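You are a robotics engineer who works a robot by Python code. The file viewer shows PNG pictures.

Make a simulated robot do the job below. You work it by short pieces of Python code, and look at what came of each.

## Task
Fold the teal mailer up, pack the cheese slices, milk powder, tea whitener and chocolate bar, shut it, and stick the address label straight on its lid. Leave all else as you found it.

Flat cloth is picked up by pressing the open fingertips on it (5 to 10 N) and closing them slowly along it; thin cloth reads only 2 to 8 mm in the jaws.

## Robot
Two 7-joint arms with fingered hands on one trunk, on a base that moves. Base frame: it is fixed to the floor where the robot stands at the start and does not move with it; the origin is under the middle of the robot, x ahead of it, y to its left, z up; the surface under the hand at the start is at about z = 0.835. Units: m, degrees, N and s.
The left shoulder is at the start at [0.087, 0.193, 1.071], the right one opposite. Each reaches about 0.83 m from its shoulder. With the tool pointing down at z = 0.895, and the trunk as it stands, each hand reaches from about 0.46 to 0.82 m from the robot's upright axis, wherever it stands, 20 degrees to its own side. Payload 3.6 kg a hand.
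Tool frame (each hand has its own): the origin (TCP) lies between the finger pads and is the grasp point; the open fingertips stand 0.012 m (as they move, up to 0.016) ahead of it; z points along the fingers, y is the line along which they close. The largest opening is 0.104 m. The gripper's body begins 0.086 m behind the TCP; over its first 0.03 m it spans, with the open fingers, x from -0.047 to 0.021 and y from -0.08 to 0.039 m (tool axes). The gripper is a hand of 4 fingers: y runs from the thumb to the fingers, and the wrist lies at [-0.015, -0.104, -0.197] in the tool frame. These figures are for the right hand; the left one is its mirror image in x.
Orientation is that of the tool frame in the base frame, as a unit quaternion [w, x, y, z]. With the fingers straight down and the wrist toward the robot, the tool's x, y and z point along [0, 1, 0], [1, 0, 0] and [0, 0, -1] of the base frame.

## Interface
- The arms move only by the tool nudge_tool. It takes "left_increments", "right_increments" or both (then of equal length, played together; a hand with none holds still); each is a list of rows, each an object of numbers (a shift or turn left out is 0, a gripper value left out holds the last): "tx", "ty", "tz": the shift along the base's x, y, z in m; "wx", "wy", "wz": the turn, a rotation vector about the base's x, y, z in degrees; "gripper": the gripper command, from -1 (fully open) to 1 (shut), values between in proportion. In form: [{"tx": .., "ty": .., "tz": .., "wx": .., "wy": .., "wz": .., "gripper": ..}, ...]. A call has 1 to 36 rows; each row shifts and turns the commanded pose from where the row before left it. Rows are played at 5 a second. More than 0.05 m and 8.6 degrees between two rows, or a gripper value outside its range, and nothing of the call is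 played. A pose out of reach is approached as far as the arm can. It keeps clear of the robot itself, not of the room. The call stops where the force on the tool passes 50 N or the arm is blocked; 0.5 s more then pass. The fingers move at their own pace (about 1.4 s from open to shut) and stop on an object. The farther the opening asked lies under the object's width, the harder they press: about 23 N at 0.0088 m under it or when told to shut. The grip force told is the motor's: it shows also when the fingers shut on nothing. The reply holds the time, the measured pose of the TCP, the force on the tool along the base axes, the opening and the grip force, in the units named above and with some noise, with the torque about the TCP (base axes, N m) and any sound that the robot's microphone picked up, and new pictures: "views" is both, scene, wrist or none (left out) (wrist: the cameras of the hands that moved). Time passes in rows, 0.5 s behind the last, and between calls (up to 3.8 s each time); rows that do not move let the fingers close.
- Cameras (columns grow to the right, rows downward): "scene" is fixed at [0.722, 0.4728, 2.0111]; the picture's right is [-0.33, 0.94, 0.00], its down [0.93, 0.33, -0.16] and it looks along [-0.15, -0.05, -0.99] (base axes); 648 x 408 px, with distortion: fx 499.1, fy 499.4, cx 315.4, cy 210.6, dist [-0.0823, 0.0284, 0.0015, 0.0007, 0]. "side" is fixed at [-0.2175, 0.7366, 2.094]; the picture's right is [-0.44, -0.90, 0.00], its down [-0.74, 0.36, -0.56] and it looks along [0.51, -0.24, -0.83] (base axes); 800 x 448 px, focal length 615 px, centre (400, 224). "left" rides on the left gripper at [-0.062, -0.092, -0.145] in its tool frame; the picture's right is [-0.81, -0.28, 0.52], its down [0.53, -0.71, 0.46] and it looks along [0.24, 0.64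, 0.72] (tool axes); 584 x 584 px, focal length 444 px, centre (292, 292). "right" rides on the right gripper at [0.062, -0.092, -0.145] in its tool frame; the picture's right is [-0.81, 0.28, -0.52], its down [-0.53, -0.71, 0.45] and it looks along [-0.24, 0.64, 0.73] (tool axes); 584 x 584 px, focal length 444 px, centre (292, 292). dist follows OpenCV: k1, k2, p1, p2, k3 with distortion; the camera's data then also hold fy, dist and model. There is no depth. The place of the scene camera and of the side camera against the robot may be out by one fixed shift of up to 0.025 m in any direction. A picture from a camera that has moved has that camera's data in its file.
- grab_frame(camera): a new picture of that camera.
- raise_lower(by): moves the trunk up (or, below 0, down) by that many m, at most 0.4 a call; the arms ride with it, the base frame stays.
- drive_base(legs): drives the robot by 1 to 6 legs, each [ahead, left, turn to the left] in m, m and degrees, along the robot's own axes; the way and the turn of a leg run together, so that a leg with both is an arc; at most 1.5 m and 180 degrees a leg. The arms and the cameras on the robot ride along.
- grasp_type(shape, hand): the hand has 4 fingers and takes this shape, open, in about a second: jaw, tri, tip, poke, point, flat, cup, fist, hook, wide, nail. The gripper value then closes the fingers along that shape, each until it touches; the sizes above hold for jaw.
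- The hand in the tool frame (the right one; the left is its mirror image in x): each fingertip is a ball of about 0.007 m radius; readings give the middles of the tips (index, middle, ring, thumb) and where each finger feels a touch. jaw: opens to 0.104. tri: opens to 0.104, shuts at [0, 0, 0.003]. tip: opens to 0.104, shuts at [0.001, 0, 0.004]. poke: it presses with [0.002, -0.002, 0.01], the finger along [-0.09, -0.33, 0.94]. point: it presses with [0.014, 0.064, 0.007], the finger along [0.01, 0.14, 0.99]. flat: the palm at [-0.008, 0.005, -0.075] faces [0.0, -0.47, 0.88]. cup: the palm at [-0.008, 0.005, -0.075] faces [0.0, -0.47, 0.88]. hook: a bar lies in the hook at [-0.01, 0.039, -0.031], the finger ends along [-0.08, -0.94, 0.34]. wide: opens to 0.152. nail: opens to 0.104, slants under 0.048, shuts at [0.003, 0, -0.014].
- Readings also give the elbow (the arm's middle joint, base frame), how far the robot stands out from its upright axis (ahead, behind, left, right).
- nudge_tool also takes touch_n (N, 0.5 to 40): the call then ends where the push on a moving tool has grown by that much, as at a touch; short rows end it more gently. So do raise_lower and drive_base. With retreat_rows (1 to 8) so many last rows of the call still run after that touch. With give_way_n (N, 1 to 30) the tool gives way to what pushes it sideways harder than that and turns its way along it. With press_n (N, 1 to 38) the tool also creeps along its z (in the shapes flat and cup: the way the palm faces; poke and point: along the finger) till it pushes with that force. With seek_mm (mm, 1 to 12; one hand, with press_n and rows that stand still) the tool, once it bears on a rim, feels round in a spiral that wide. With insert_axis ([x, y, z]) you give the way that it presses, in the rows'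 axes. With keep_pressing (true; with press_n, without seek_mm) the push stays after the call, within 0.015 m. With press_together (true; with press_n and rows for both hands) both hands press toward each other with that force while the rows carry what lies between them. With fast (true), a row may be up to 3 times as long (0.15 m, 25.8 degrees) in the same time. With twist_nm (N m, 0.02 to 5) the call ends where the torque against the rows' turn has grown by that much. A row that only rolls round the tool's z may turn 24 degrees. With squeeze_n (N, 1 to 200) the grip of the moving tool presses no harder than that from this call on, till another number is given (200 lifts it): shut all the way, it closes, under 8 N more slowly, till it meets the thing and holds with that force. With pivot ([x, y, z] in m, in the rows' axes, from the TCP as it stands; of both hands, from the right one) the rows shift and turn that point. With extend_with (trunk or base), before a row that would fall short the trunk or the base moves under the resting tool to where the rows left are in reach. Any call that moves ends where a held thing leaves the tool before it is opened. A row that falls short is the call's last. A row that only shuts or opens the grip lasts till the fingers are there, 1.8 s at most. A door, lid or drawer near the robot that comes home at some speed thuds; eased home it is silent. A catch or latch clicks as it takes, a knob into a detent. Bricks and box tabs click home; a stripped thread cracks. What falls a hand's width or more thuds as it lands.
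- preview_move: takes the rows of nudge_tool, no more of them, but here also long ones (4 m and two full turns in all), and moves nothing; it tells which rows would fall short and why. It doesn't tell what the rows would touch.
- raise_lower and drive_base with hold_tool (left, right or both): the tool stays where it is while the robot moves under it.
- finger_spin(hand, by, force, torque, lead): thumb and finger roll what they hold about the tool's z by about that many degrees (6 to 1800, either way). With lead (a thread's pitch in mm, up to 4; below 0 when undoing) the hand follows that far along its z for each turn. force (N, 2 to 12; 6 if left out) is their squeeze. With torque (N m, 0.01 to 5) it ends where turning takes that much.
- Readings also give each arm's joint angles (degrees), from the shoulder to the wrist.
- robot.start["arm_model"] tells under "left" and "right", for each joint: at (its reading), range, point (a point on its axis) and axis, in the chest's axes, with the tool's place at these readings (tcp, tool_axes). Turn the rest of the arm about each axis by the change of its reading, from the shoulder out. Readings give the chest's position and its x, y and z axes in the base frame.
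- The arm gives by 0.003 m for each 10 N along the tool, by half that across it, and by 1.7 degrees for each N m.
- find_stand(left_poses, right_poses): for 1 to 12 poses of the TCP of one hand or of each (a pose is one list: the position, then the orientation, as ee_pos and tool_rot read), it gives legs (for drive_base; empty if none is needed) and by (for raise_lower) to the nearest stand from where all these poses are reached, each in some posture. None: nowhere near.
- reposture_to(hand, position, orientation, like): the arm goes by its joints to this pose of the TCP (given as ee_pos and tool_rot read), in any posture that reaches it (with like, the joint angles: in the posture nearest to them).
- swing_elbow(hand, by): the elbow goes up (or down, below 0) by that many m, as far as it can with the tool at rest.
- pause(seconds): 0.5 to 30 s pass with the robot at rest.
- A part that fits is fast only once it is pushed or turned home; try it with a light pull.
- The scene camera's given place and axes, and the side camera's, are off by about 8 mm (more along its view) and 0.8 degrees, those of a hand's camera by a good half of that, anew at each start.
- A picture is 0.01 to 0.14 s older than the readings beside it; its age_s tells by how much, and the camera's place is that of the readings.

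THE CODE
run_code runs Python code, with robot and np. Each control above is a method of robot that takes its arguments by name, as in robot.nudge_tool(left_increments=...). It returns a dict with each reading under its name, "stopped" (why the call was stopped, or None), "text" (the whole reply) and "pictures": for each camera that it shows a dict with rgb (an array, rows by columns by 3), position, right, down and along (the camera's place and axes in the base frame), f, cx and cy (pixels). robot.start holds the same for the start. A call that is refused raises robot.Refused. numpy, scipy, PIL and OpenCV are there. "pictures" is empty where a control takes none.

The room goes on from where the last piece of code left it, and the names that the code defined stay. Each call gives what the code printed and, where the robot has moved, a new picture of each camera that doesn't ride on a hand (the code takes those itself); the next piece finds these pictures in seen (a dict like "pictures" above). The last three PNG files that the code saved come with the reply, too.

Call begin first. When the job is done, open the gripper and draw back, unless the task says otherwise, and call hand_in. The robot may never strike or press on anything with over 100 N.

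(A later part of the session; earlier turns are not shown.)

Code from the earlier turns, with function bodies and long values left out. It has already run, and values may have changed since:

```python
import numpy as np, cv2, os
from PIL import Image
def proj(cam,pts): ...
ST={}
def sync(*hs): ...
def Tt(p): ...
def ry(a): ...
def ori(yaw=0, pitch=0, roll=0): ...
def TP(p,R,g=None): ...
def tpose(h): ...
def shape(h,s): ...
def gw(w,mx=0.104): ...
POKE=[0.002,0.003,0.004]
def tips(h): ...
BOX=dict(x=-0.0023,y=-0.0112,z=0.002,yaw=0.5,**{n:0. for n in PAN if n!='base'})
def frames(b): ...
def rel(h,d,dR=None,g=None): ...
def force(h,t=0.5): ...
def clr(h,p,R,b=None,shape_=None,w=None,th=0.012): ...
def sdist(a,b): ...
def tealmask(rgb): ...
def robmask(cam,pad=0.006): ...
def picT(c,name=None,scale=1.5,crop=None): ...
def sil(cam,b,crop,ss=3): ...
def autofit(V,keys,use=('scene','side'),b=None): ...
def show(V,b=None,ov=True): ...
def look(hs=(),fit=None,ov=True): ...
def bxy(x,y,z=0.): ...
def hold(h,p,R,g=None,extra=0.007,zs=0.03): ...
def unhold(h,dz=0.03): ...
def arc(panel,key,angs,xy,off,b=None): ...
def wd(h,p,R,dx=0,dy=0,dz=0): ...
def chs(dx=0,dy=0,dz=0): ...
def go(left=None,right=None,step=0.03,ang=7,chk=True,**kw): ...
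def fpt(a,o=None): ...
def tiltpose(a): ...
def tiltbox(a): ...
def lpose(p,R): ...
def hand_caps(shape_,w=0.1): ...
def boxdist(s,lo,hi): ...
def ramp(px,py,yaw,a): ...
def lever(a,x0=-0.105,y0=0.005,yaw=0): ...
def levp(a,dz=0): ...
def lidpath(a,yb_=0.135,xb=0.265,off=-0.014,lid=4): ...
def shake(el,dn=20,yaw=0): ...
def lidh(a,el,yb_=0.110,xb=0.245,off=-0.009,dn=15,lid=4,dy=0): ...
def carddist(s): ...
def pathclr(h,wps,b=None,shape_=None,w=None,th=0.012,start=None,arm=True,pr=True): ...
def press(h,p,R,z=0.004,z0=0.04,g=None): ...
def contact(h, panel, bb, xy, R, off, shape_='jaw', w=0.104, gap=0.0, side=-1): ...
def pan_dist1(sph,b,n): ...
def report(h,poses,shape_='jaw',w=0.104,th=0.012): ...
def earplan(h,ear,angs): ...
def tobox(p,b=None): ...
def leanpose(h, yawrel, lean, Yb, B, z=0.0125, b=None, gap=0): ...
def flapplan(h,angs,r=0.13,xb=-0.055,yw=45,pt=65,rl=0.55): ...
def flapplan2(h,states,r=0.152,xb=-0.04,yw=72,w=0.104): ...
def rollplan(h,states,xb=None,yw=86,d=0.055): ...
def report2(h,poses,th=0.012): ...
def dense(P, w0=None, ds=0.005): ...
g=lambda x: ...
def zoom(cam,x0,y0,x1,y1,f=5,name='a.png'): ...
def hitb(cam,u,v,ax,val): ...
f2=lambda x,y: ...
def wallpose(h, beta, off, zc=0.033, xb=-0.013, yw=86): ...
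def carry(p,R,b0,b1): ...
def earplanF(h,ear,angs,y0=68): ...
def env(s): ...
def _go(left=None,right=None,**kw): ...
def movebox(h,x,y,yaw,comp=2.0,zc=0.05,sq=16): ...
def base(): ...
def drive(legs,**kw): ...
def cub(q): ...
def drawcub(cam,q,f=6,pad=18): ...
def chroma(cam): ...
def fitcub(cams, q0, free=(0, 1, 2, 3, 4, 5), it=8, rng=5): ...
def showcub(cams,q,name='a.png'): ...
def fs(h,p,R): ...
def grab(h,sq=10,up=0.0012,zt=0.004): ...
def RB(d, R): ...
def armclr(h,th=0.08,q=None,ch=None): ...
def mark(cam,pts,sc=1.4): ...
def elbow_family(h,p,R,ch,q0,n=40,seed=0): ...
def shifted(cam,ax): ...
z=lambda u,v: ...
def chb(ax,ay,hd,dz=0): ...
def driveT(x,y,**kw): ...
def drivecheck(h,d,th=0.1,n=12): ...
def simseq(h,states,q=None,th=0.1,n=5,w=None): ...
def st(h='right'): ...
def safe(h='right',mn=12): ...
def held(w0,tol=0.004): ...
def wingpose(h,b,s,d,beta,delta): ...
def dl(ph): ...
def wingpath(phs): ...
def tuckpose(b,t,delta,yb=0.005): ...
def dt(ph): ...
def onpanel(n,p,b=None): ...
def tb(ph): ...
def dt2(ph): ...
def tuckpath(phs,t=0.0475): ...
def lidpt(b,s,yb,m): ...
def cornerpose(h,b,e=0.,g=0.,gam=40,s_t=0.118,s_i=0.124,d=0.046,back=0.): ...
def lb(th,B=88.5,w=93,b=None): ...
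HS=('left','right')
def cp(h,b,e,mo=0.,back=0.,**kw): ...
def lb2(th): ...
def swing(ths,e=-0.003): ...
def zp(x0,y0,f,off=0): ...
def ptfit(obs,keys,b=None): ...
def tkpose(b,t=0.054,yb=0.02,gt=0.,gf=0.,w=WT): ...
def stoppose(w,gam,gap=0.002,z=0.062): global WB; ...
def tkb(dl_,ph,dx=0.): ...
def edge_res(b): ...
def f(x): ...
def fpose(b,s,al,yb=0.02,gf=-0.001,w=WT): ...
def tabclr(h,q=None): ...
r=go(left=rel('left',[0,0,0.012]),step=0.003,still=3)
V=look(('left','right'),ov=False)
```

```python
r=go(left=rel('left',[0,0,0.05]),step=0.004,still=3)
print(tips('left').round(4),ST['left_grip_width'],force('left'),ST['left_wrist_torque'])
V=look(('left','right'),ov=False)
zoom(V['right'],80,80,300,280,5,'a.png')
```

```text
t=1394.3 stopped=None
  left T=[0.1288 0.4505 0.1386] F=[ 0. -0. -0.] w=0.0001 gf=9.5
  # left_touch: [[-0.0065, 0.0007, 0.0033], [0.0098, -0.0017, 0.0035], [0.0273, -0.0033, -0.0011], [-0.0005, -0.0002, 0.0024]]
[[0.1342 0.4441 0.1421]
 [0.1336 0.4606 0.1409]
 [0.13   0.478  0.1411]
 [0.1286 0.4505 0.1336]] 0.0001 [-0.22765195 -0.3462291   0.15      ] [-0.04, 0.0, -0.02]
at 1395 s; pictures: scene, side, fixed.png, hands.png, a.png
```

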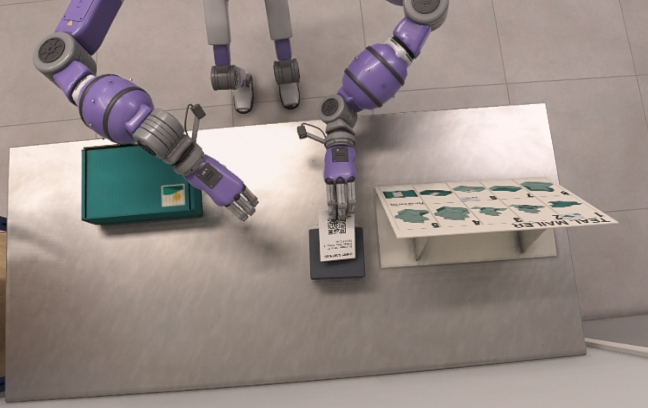

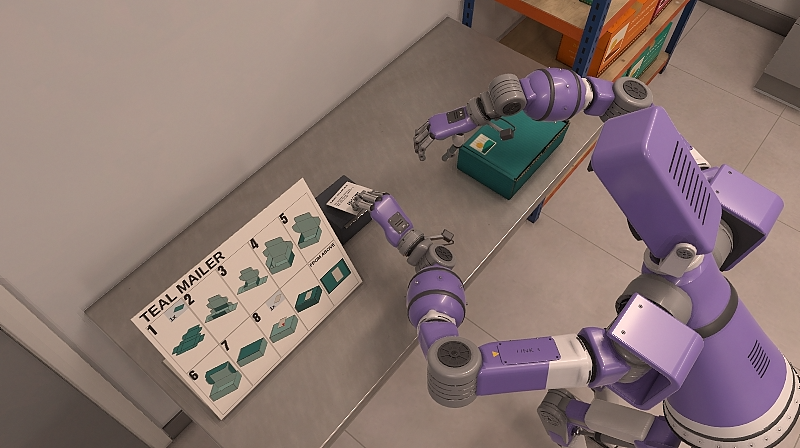

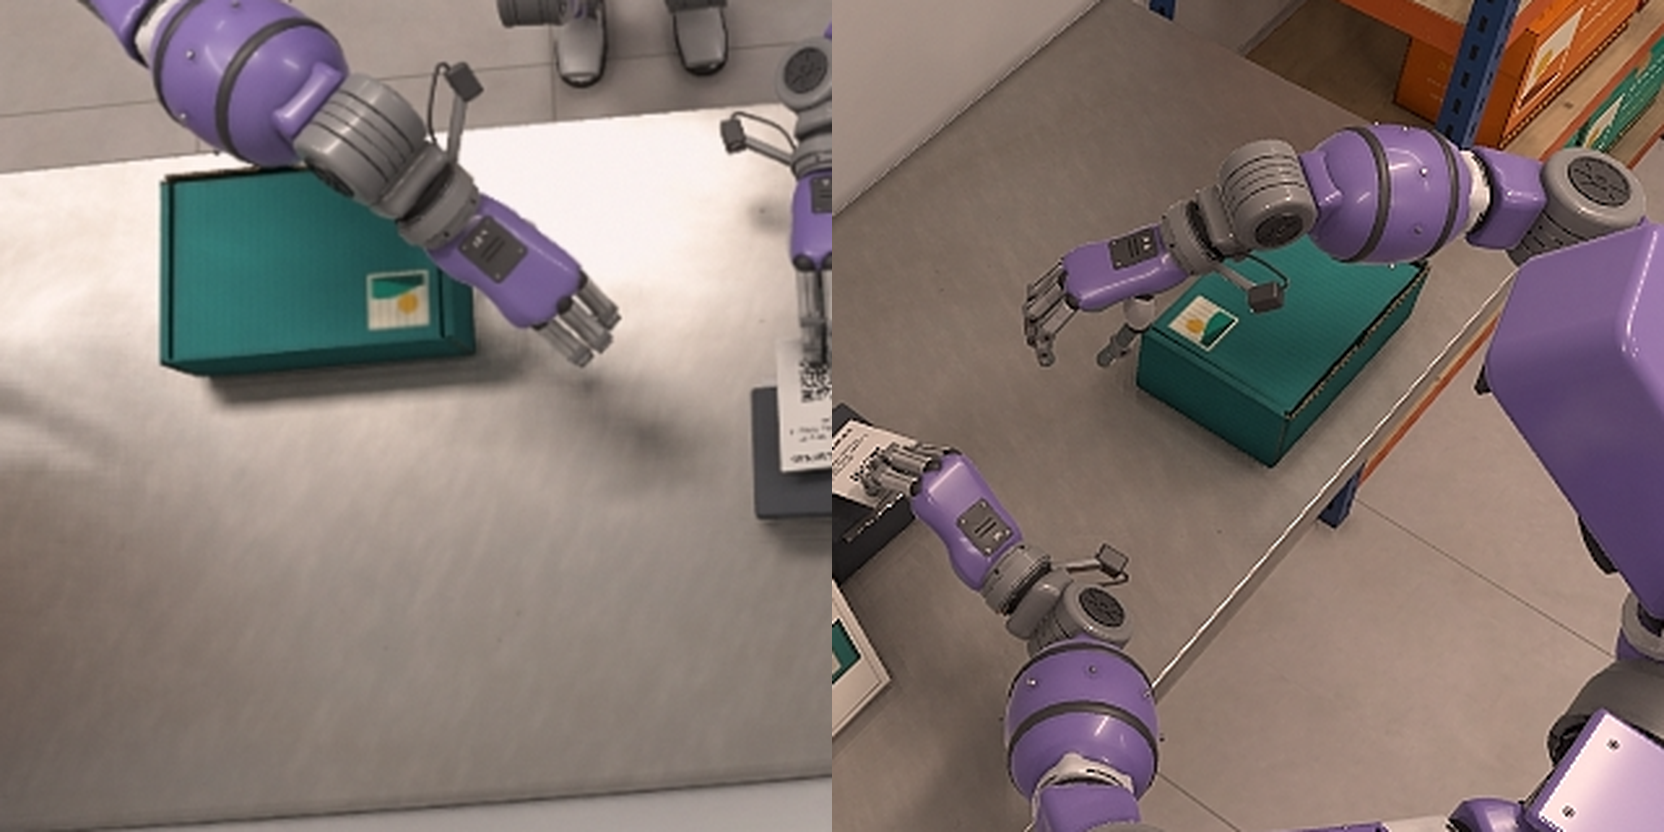

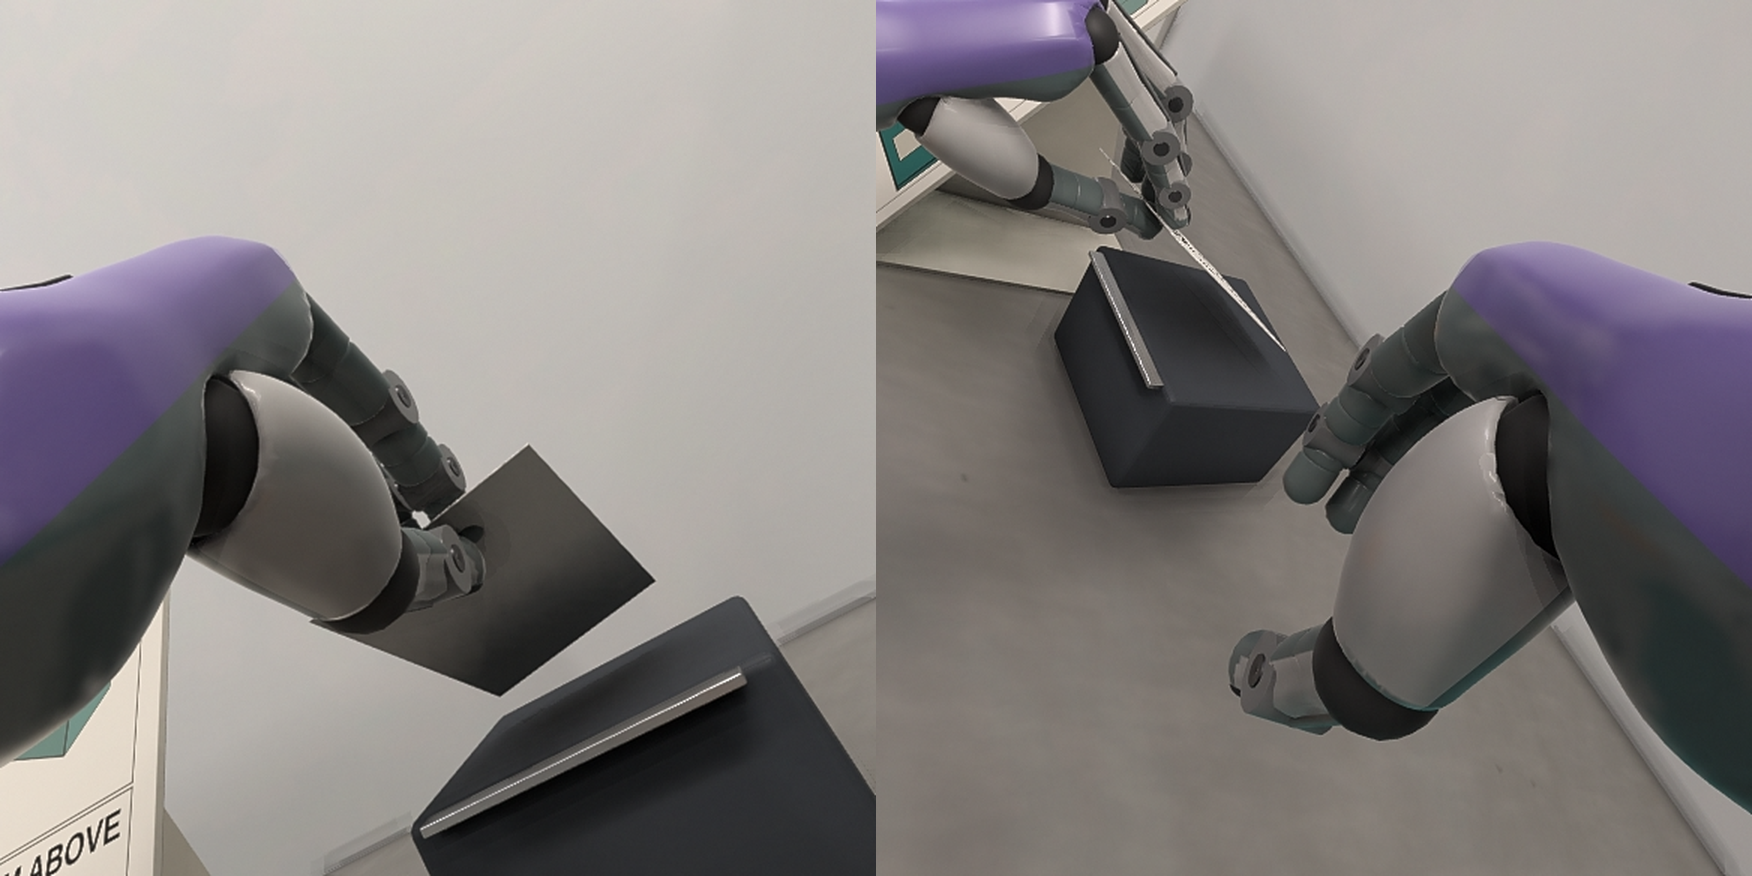

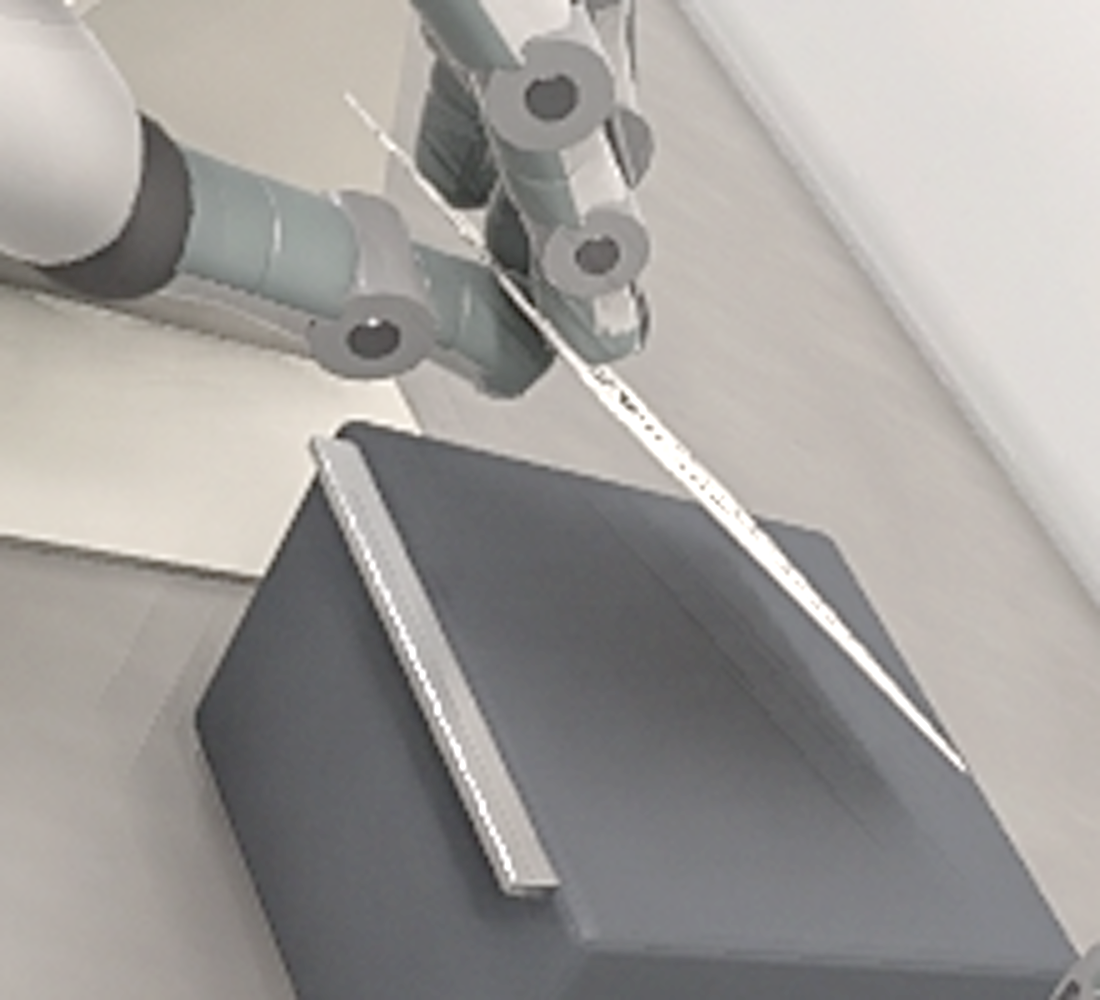

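```python
from scipy.optimize import least_squares
from scipy.spatial.transform import Rotation as Ro
LL,LW=0.115,0.076
def lcorn(p,R,L=None,W=None):
    L=L or LL;W=W or LW
    return p+R.apply([[-L/2,-W/2,0],[L/2,-W/2,0],[L/2,W/2,0],[-L/2,W/2,0]])  # NR,FR,FL,NL
z15=zp(0,0,1.5)
obs=[(V['left'],0,z15(529,445)),(V['left'],1,z15(655,580)),(V['left'],2,z15(500,696)),(V['left'],3,z15(310,621))]
zz=zp(80,80,5)
obs+=[(V['right'],1,zz(968,773)),(V['right'],3,zz(346,93))]
def lfit(obs,p0,R0,free=False):
    def f(x):
        C=lcorn(x[:3],Ro.from_rotvec(x[3:6])*R0,*(x[6:8] if free else (None,None)))
        return np.concatenate([proj(c,C[i])[0]-np.array(u) for c,i,u in obs])
    s=least_squares(f,np.r_[p0,0,0,0,LL,LW] if free else np.r_[p0,0,0,0])
    return s.x[:3],Ro.from_rotvec(s.x[3:6])*R0,s.fun.round(1),s.x[6:]
for free in(False,True):
    p,R,res,sz=lfit(obs,[0.17,0.45,0.118],ry(25),free);print(p.round(4),R.as_euler('ZYX',degrees=True).round(1),res,sz)
    print(lcorn(p,R).round(4))
def lover(V,p,R,names,name='b.png',f=4,pad=25):
    ims=[]
    for n in names:
        c=V[n];uv=proj(c,lcorn(p,R));x0,y0=np.maximum(uv.min(0)-pad,0).astype(int);x1,y1=(uv.max(0)+pad).astype(int)
        sub=c['rgb'][y0:y1,x0:x1];ff=min(700/sub.shape[0],700/sub.shape[1])
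        im=cv2.resize(sub,None,fx=ff,fy=ff,interpolation=cv2.INTER_CUBIC)
        for u in uv:
            q=((u-[x0,y0]+0.5)*ff-0.5).round().astype(int);cv2.circle(im,tuple(q),6,(255,0,0),1)
        o=np.zeros((701,701,3),np.uint8);o[:im.shape[0],:im.shape[1]]=im;ims.append(o)
    if len(ims)==4: im=np.vstack([np.hstack(ims[:2]),np.hstack(ims[2:])])
    else: im=np.hstack(ims)
    Image.fromarray(im).save(name)
p,R,res,sz=lfit(obs,[0.17,0.45,0.118],ry(25));lover(V,p,R,['scene','side','left','right'])
pt,Rt=tpose('left');LP=Rt.inv().apply(p-pt);LR=Rt.inv()*R;print(LP,LR.as_matrix().round(3))
```

```text
[0.1704 0.4503 0.1167] [-2.7 26.8 -8.4] [-0.3  0.2 -0.   0.3  0.7 -0.4  1.3 -0.2 -0.9 -1.4 -0.5 -0.9] []
[[0.1198 0.415  0.1476]
 [0.2223 0.4102 0.0957]
 [0.2209 0.4855 0.0859]
 [0.1184 0.4904 0.1378]]
[0.1712 0.4505 0.1167] [-2.7 26.8 -8.3] [ 0.2 -0.1  0.4  0.2  0.2 -0.1  0.6  0.4  0.  -1.  -0.1 -1.3] [0.1155008  0.07688062]
[[0.1206 0.4153 0.1476]
 [0.2231 0.4104 0.0956]
 [0.2217 0.4858 0.0858]
 [0.1193 0.4906 0.1378]]
[ 0.00171459 -0.00102708  0.04680801] [[ 0.001  0.988  0.152]
 [-0.007 -0.152  0.988]
 [ 1.    -0.002  0.007]]
at 1395 s; pictures: b.png
```

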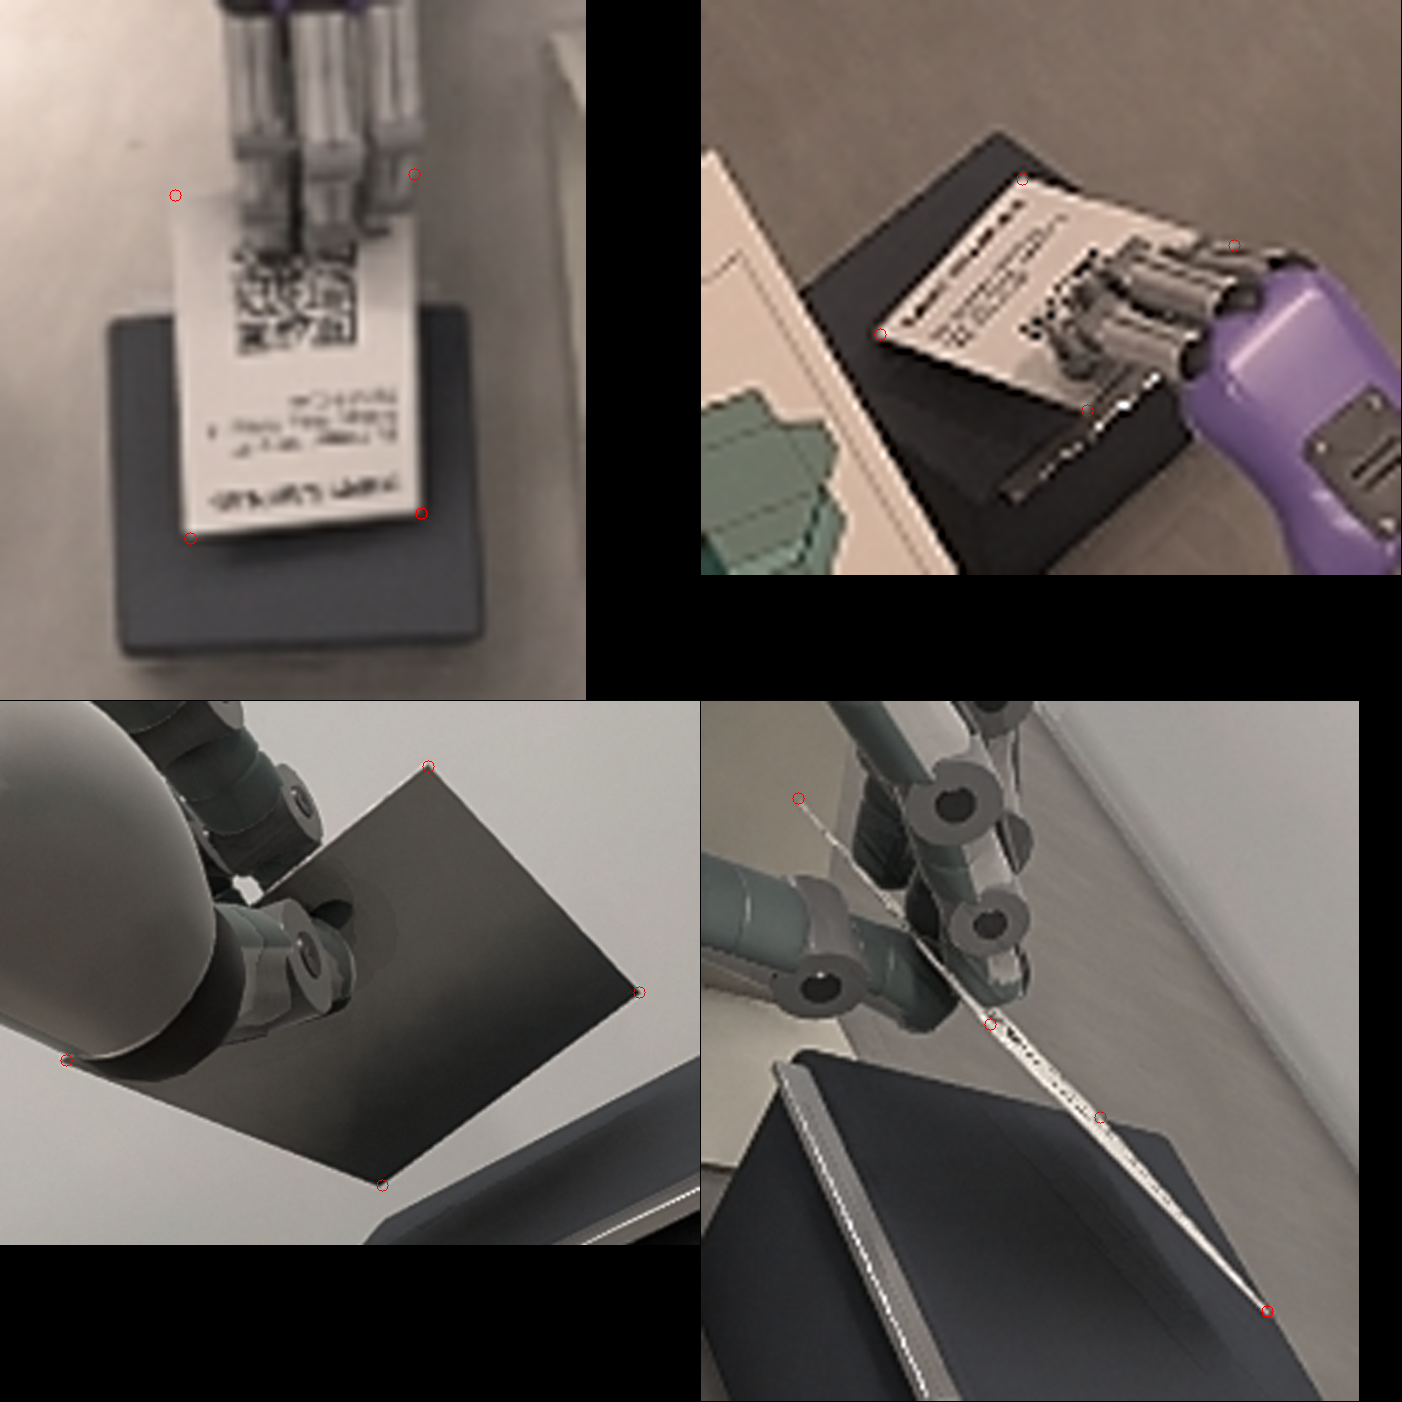

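```python
print(BOX,POKE,base(),Tt(ST['chest position']))
def Lpose(c,yaw,pitch,roll=0,g=None):
    Rl=Ro.from_euler('ZYX',[yaw,pitch,roll],degrees=True);Rt=Rl*LR.inv();return TP(np.array(c)-Rt.apply(LP),Rt,g)
wl=[rel('left',[-0.04,-0.01,0.04]),Lpose([0.04,0.40,0.19],0,24)]
wr=[rel('right',[-0.02,-0.02,0.04]),TP([0.0,0.16,0.24],ori(35,15))]
print(pathclr('left',wl));print(pathclr('right',wr))
```

```text
{'x': np.float64(0.0020383256703720223), 'y': np.float64(0.011069921715370603), 'z': -0.001, 'yaw': np.float64(-0.04694139046462322), 'F': 87, 'B': 90, 'lid': 90.5, 'tuck': 90, 'eFL': 90, 'eBL': 90, 'sL': 90, 'tL': 90, 'iL': 90, 'wL': 90, 'eFR': 90, 'eBR': 90, 'sR': 90, 'tR': 90, 'iR': 90, 'wR': 90, 'pitch': 0, 'roll': 0} [0.002, 0.003, 0.004] (array([-0.5830107 ,  0.25487034]), 0.10000000000000142) [-0.50901225  0.25644475  0.2398    ]
left [{}, {}]
[{}, {}]
right [{}, {}]
[{}, {}]
at 1395 s; pictures: none, as the robot has not moved
```

```python
r=go(left=wl,right=wr,step=0.015,ang=4,still=2)
st('left');st('right');print(tabclr('left'))
for h in HS: print(h,drivecheck(h,[-0.02,-0.335]))
print(ST['stands out'])
V=look(('left','right'),ov=False)
```

```text
t=1398.1 stopped=None
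  left T=[-0.0034  0.3977  0.2092] F=[-0.3 -0.  -0. ] w=0.0016 gf=9.9
  right T=[0.0003 0.1604 0.2392] F=[-0.1 -0.   0.2] w=0.0406 gf=0.1
  # left_touch: [[-0.0076, 0.0007, 0.0029], [0.01, -0.0007, 0.0028], [0.0265, -0.0031, -0.0004], [0.0006, -0.0006, 0.0024]]
   [-0.003  0.398  0.209] [ 136.   58. -112.  137.  -21.  -78.   98.] elbow [-0.303  0.697  0.265] {}
   [0.    0.16  0.239] [137.  49. -76. 105.  84. -62.  26.] elbow [-0.278 -0.156  0.295] {}
166
left {}
right {}
[0.641, 0.284, 0.51, 0.482]
at 1398 s; pictures: scene, side, fixed.png, hands.png
```

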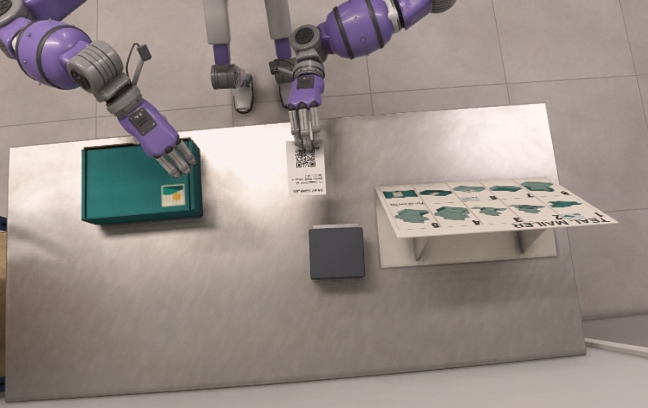

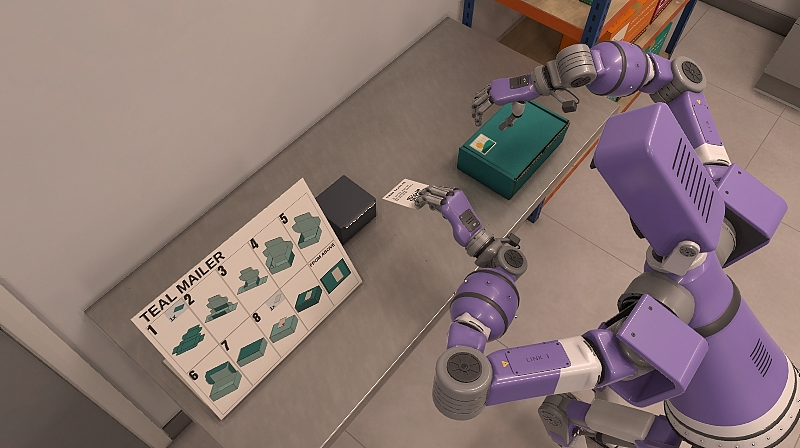

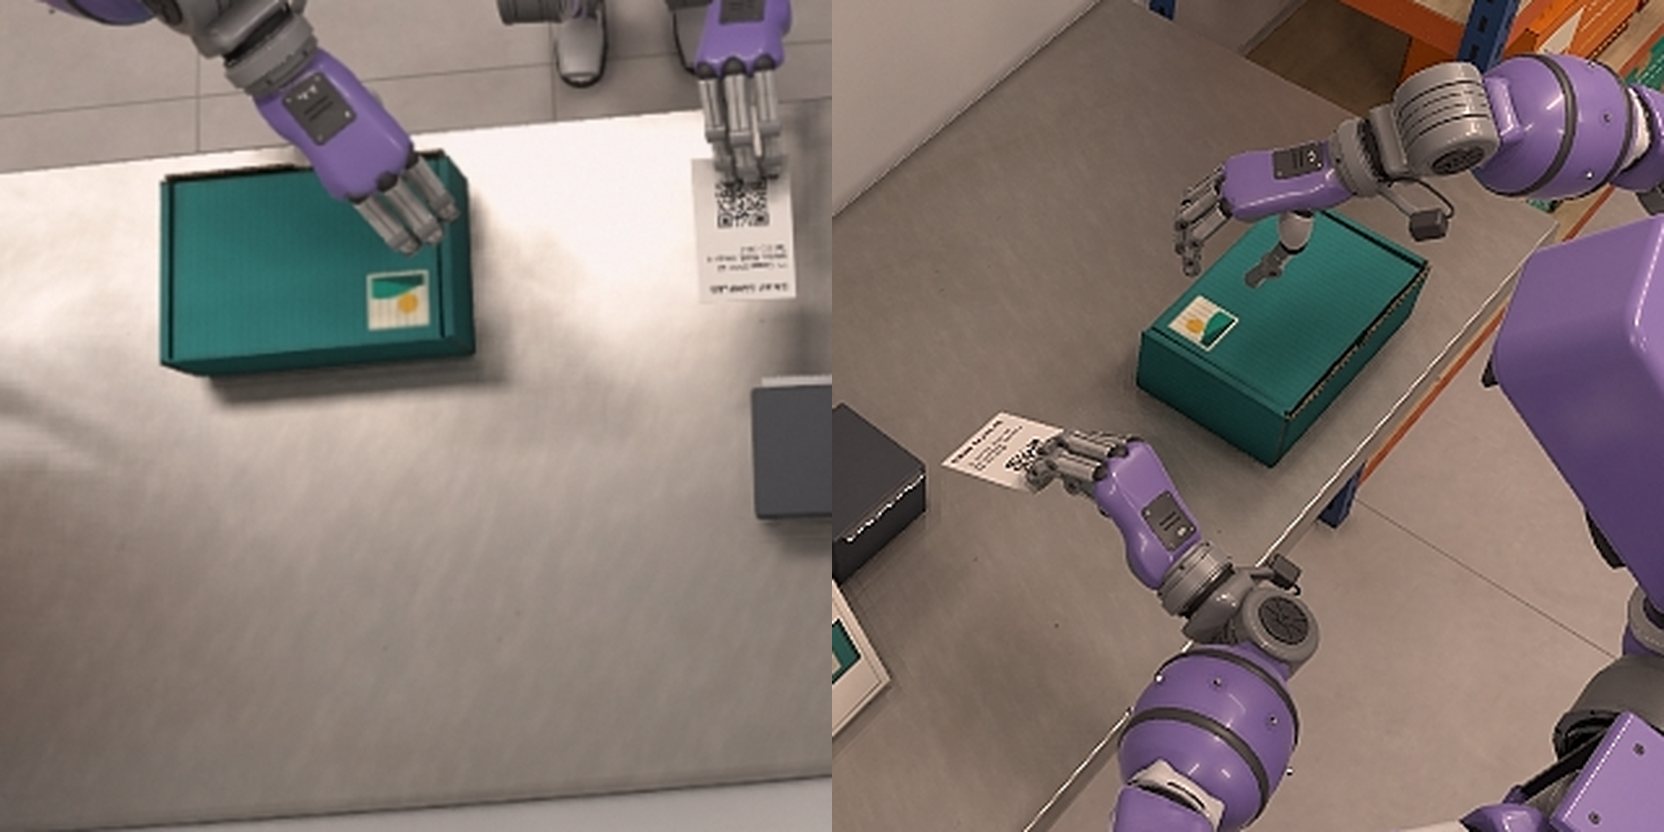

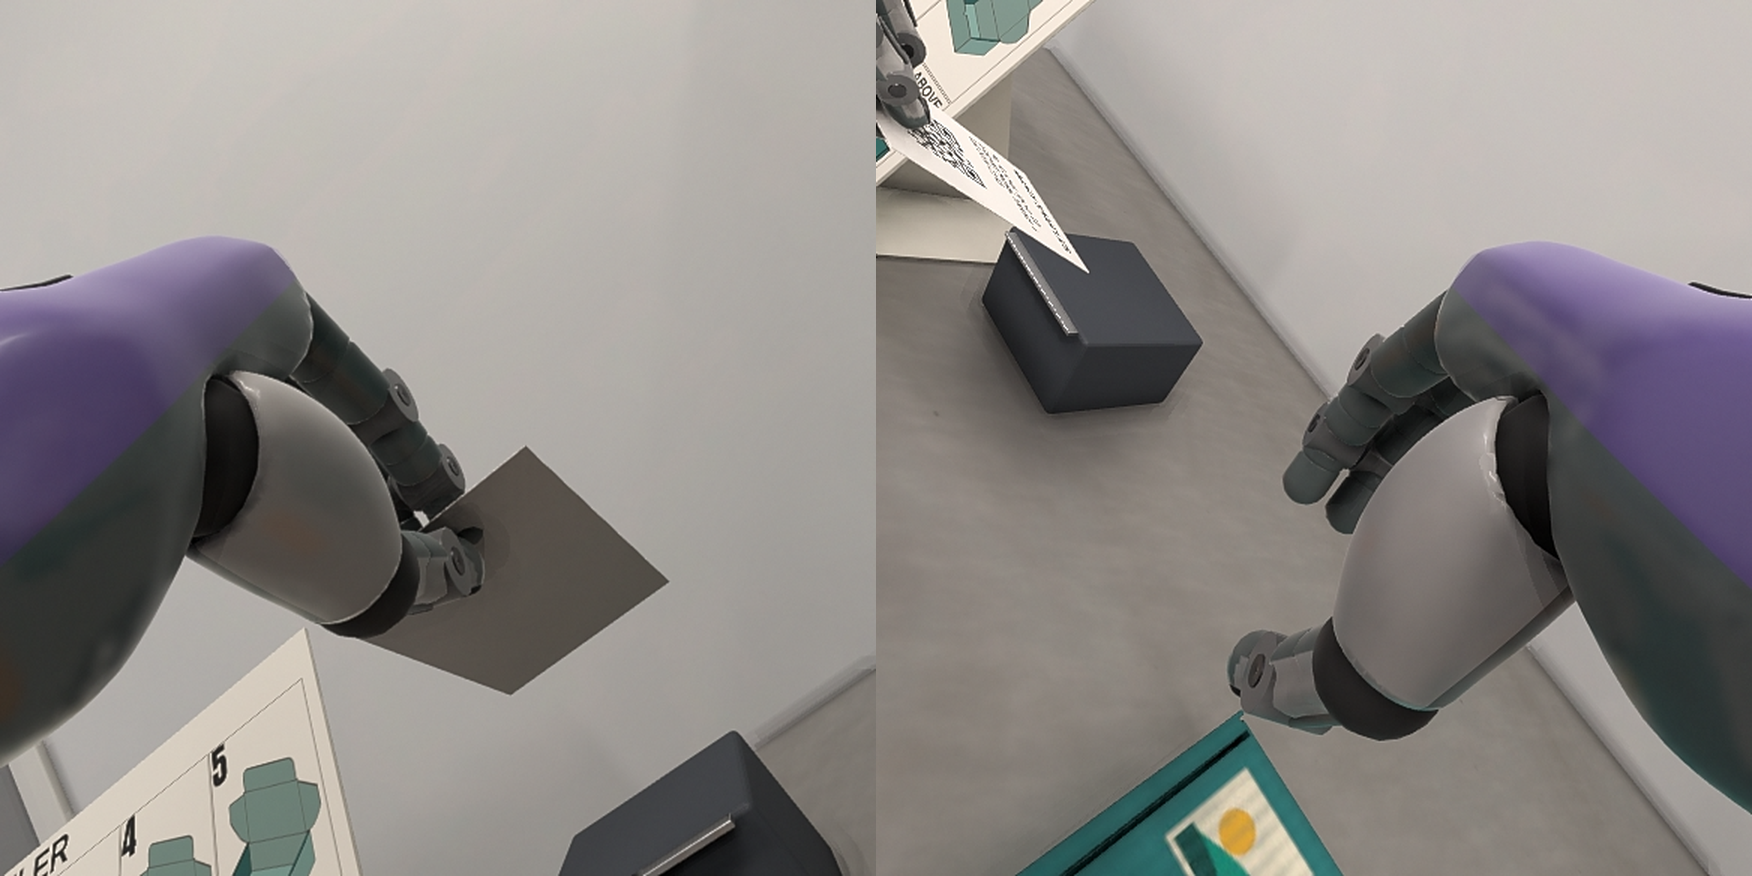

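```python
def lmeas(V,cams=('left','right','scene','side'),init=None,pr=True):
    # edge-based refinement of label pose
    from scipy.ndimage import map_coordinates,gaussian_filter
    pt,Rt=tpose('left');p,R=init or (pt+Rt.apply(LP),Rt*LR)
    G={n:gaussian_filter(V[n]['rgb'].astype(float),(0.7,0.7,0)) for n in cams}
    for rad in(14,8,4,3):
        ob=[]
        C=lcorn(p,R)
        for n in cams:
            c=V[n];rr=rad if n in HS else max(rad/3,2)
            for e in range(4):
                ts=np.linspace(0.06,0.94,18)
                if e==3: ts=np.array([0.8,0.85,0.9,0.95]) if n in('left','scene') else []
                if e==2 and n=='left': ts=ts[ts<0.65]
                if e==2 and n!='left': ts=ts[ts<0.75]
                a,b=C[e],C[(e+1)%4];ua,ub=proj(c,[a,b]);d=ub-ua
                if np.linalg.norm(d)<5: continue
                nn=np.array([-d[1],d[0]])/np.linalg.norm(d)
                for t in ts:
                    u=proj(c,a+(b-a)*t)[0]
                    if u.min()<rr+2 or u[0]>c['rgb'].shape[1]-rr-2 or u[1]>c['rgb'].shape[0]-rr-2: continue
                    s=np.arange(-rr,rr+0.01,0.25);P=u+s[:,None]*nn
                    I=np.stack([map_coordinates(G[n][...,k],[P[:,1],P[:,0]],order=1) for k in range(3)],1)
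                    gr=np.linalg.norm(I[4:]-I[:-4],axis=1);k=gr.argmax()
                    if gr[k]<10 or k in(0,len(gr)-1): continue
                    ob.append((n,e,t,P[k+2],nn))
        def f(x):
            C=lcorn(x[:3],Ro.from_rotvec(x[3:])*R)
            return np.array([(proj(V[n],C[e]+(C[(e+1)%4]-C[e])*t)[0]-u)@nn for n,e,t,u,nn in ob])
        s=least_squares(f,np.r_[p,0,0,0],loss='cauchy',f_scale=max(rad/4,0.7),x_scale=[.001]*3+[.02]*3)
        p,R=s.x[:3],Ro.from_rotvec(s.x[3:])*R
    lp,lr=Rt.inv().apply(p-pt),Rt.inv()*R
    if pr: print('label',p.round(4),R.as_euler('ZYX',degrees=True).round(1),'n',{n:sum(o[0]==n for o in ob) for n in cams},'med',np.median(abs(s.fun)).round(2),'| in tool: NE',(lp+lr.apply([-LL/2,0,0])).round(4),(LR0.inv()*lr).as_euler('ZYX',degrees=True).round(1))
    return p,R,lp,lr
LR0=Ro.from_matrix([[0,1,0],[0,0,1],[1,0,0]])
print((LP+LR.apply([-LL/2,0,0])).round(4),(LR0.inv()*LR).as_euler('ZYX',degrees=True).round(1))
p,R,lp,lr=lmeas(V,('left','scene','side'));lover(V,p,R,['scene','side','left','right'])
```

```text
[ 0.0017 -0.0006 -0.0107] [ 0.   0.4 -8.8]
label [0.0362 0.395  0.1881] [-2.  25.5  1. ] n {'left': 52, 'scene': 48, 'side': 44} med 0.43 | in tool: NE [-0.0011 -0.0015 -0.0127] [-2.1  1.3 -7. ]
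at 1398 s; pictures: b.png
```

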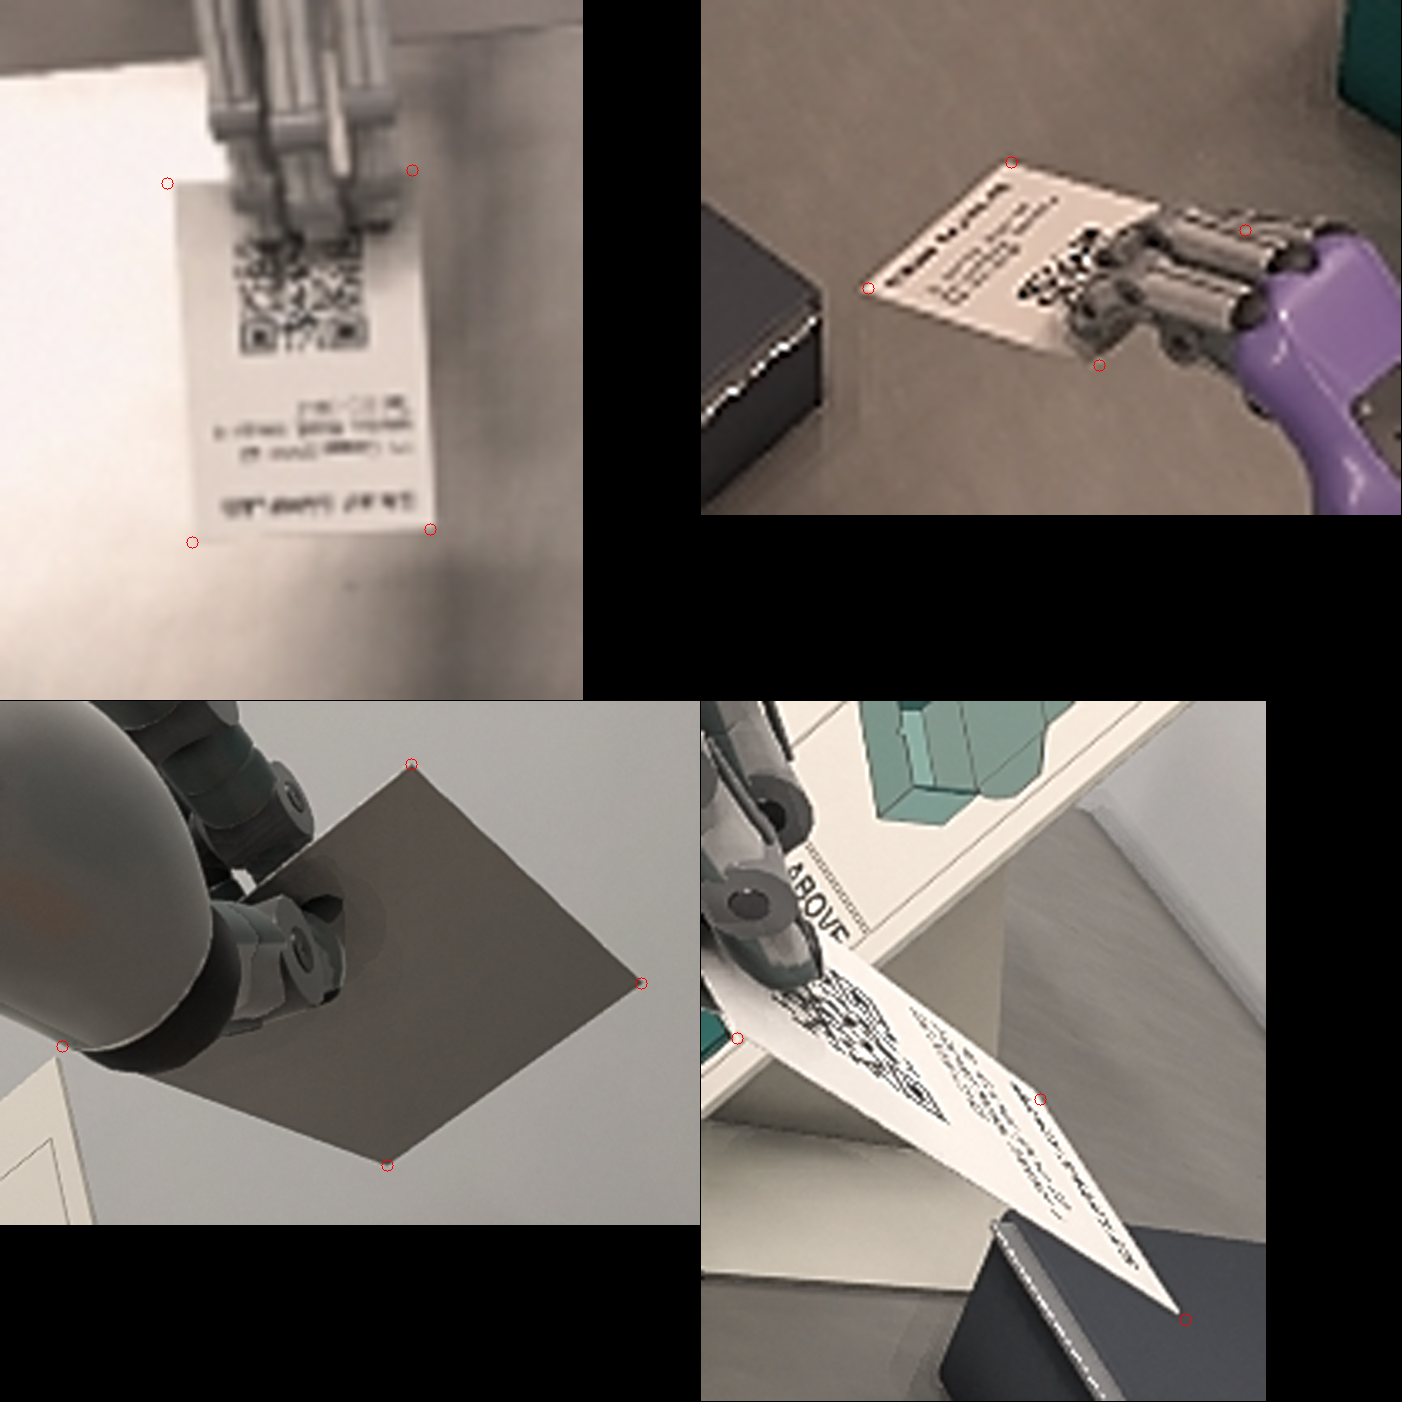

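```python
LP,LR=lp,lr
r=driveT(-0.62,-0.085)
print(r['stopped'],base());sync()
shape('right','poke')
st('left');st('right')
V=look(('left','right'),ov=False)
p,R,lp,lr=lmeas(V,('left','scene','side'));lover(V,p,R,['scene','side','left'])
```

```text
stopped None base (array([-0.61652417, -0.08390706]), 0.0) ['stands out: [0.64, 0.284, 0.51, 0.483]']
None (array([-0.61652417, -0.08390706]), 0.0)
   [-0.039  0.058  0.209] [ 136.   58. -112.  137.  -22.  -78.   98.] elbow [-0.342  0.36   0.264] {}
   [-0.036 -0.179  0.239] [137.  50. -76. 105.  84. -62.  26.] elbow [-0.311 -0.493  0.298] {}
label [-0.0007  0.0577  0.1873] [-1.6 25.8  0.8] n {'left': 52, 'scene': 46, 'side': 48} med 0.48 | in tool: NE [ 0.0013 -0.0026 -0.0134] [-2.   1.5 -7.2]
at 1403 s; pictures: scene, side, fixed.png, hands.png
```

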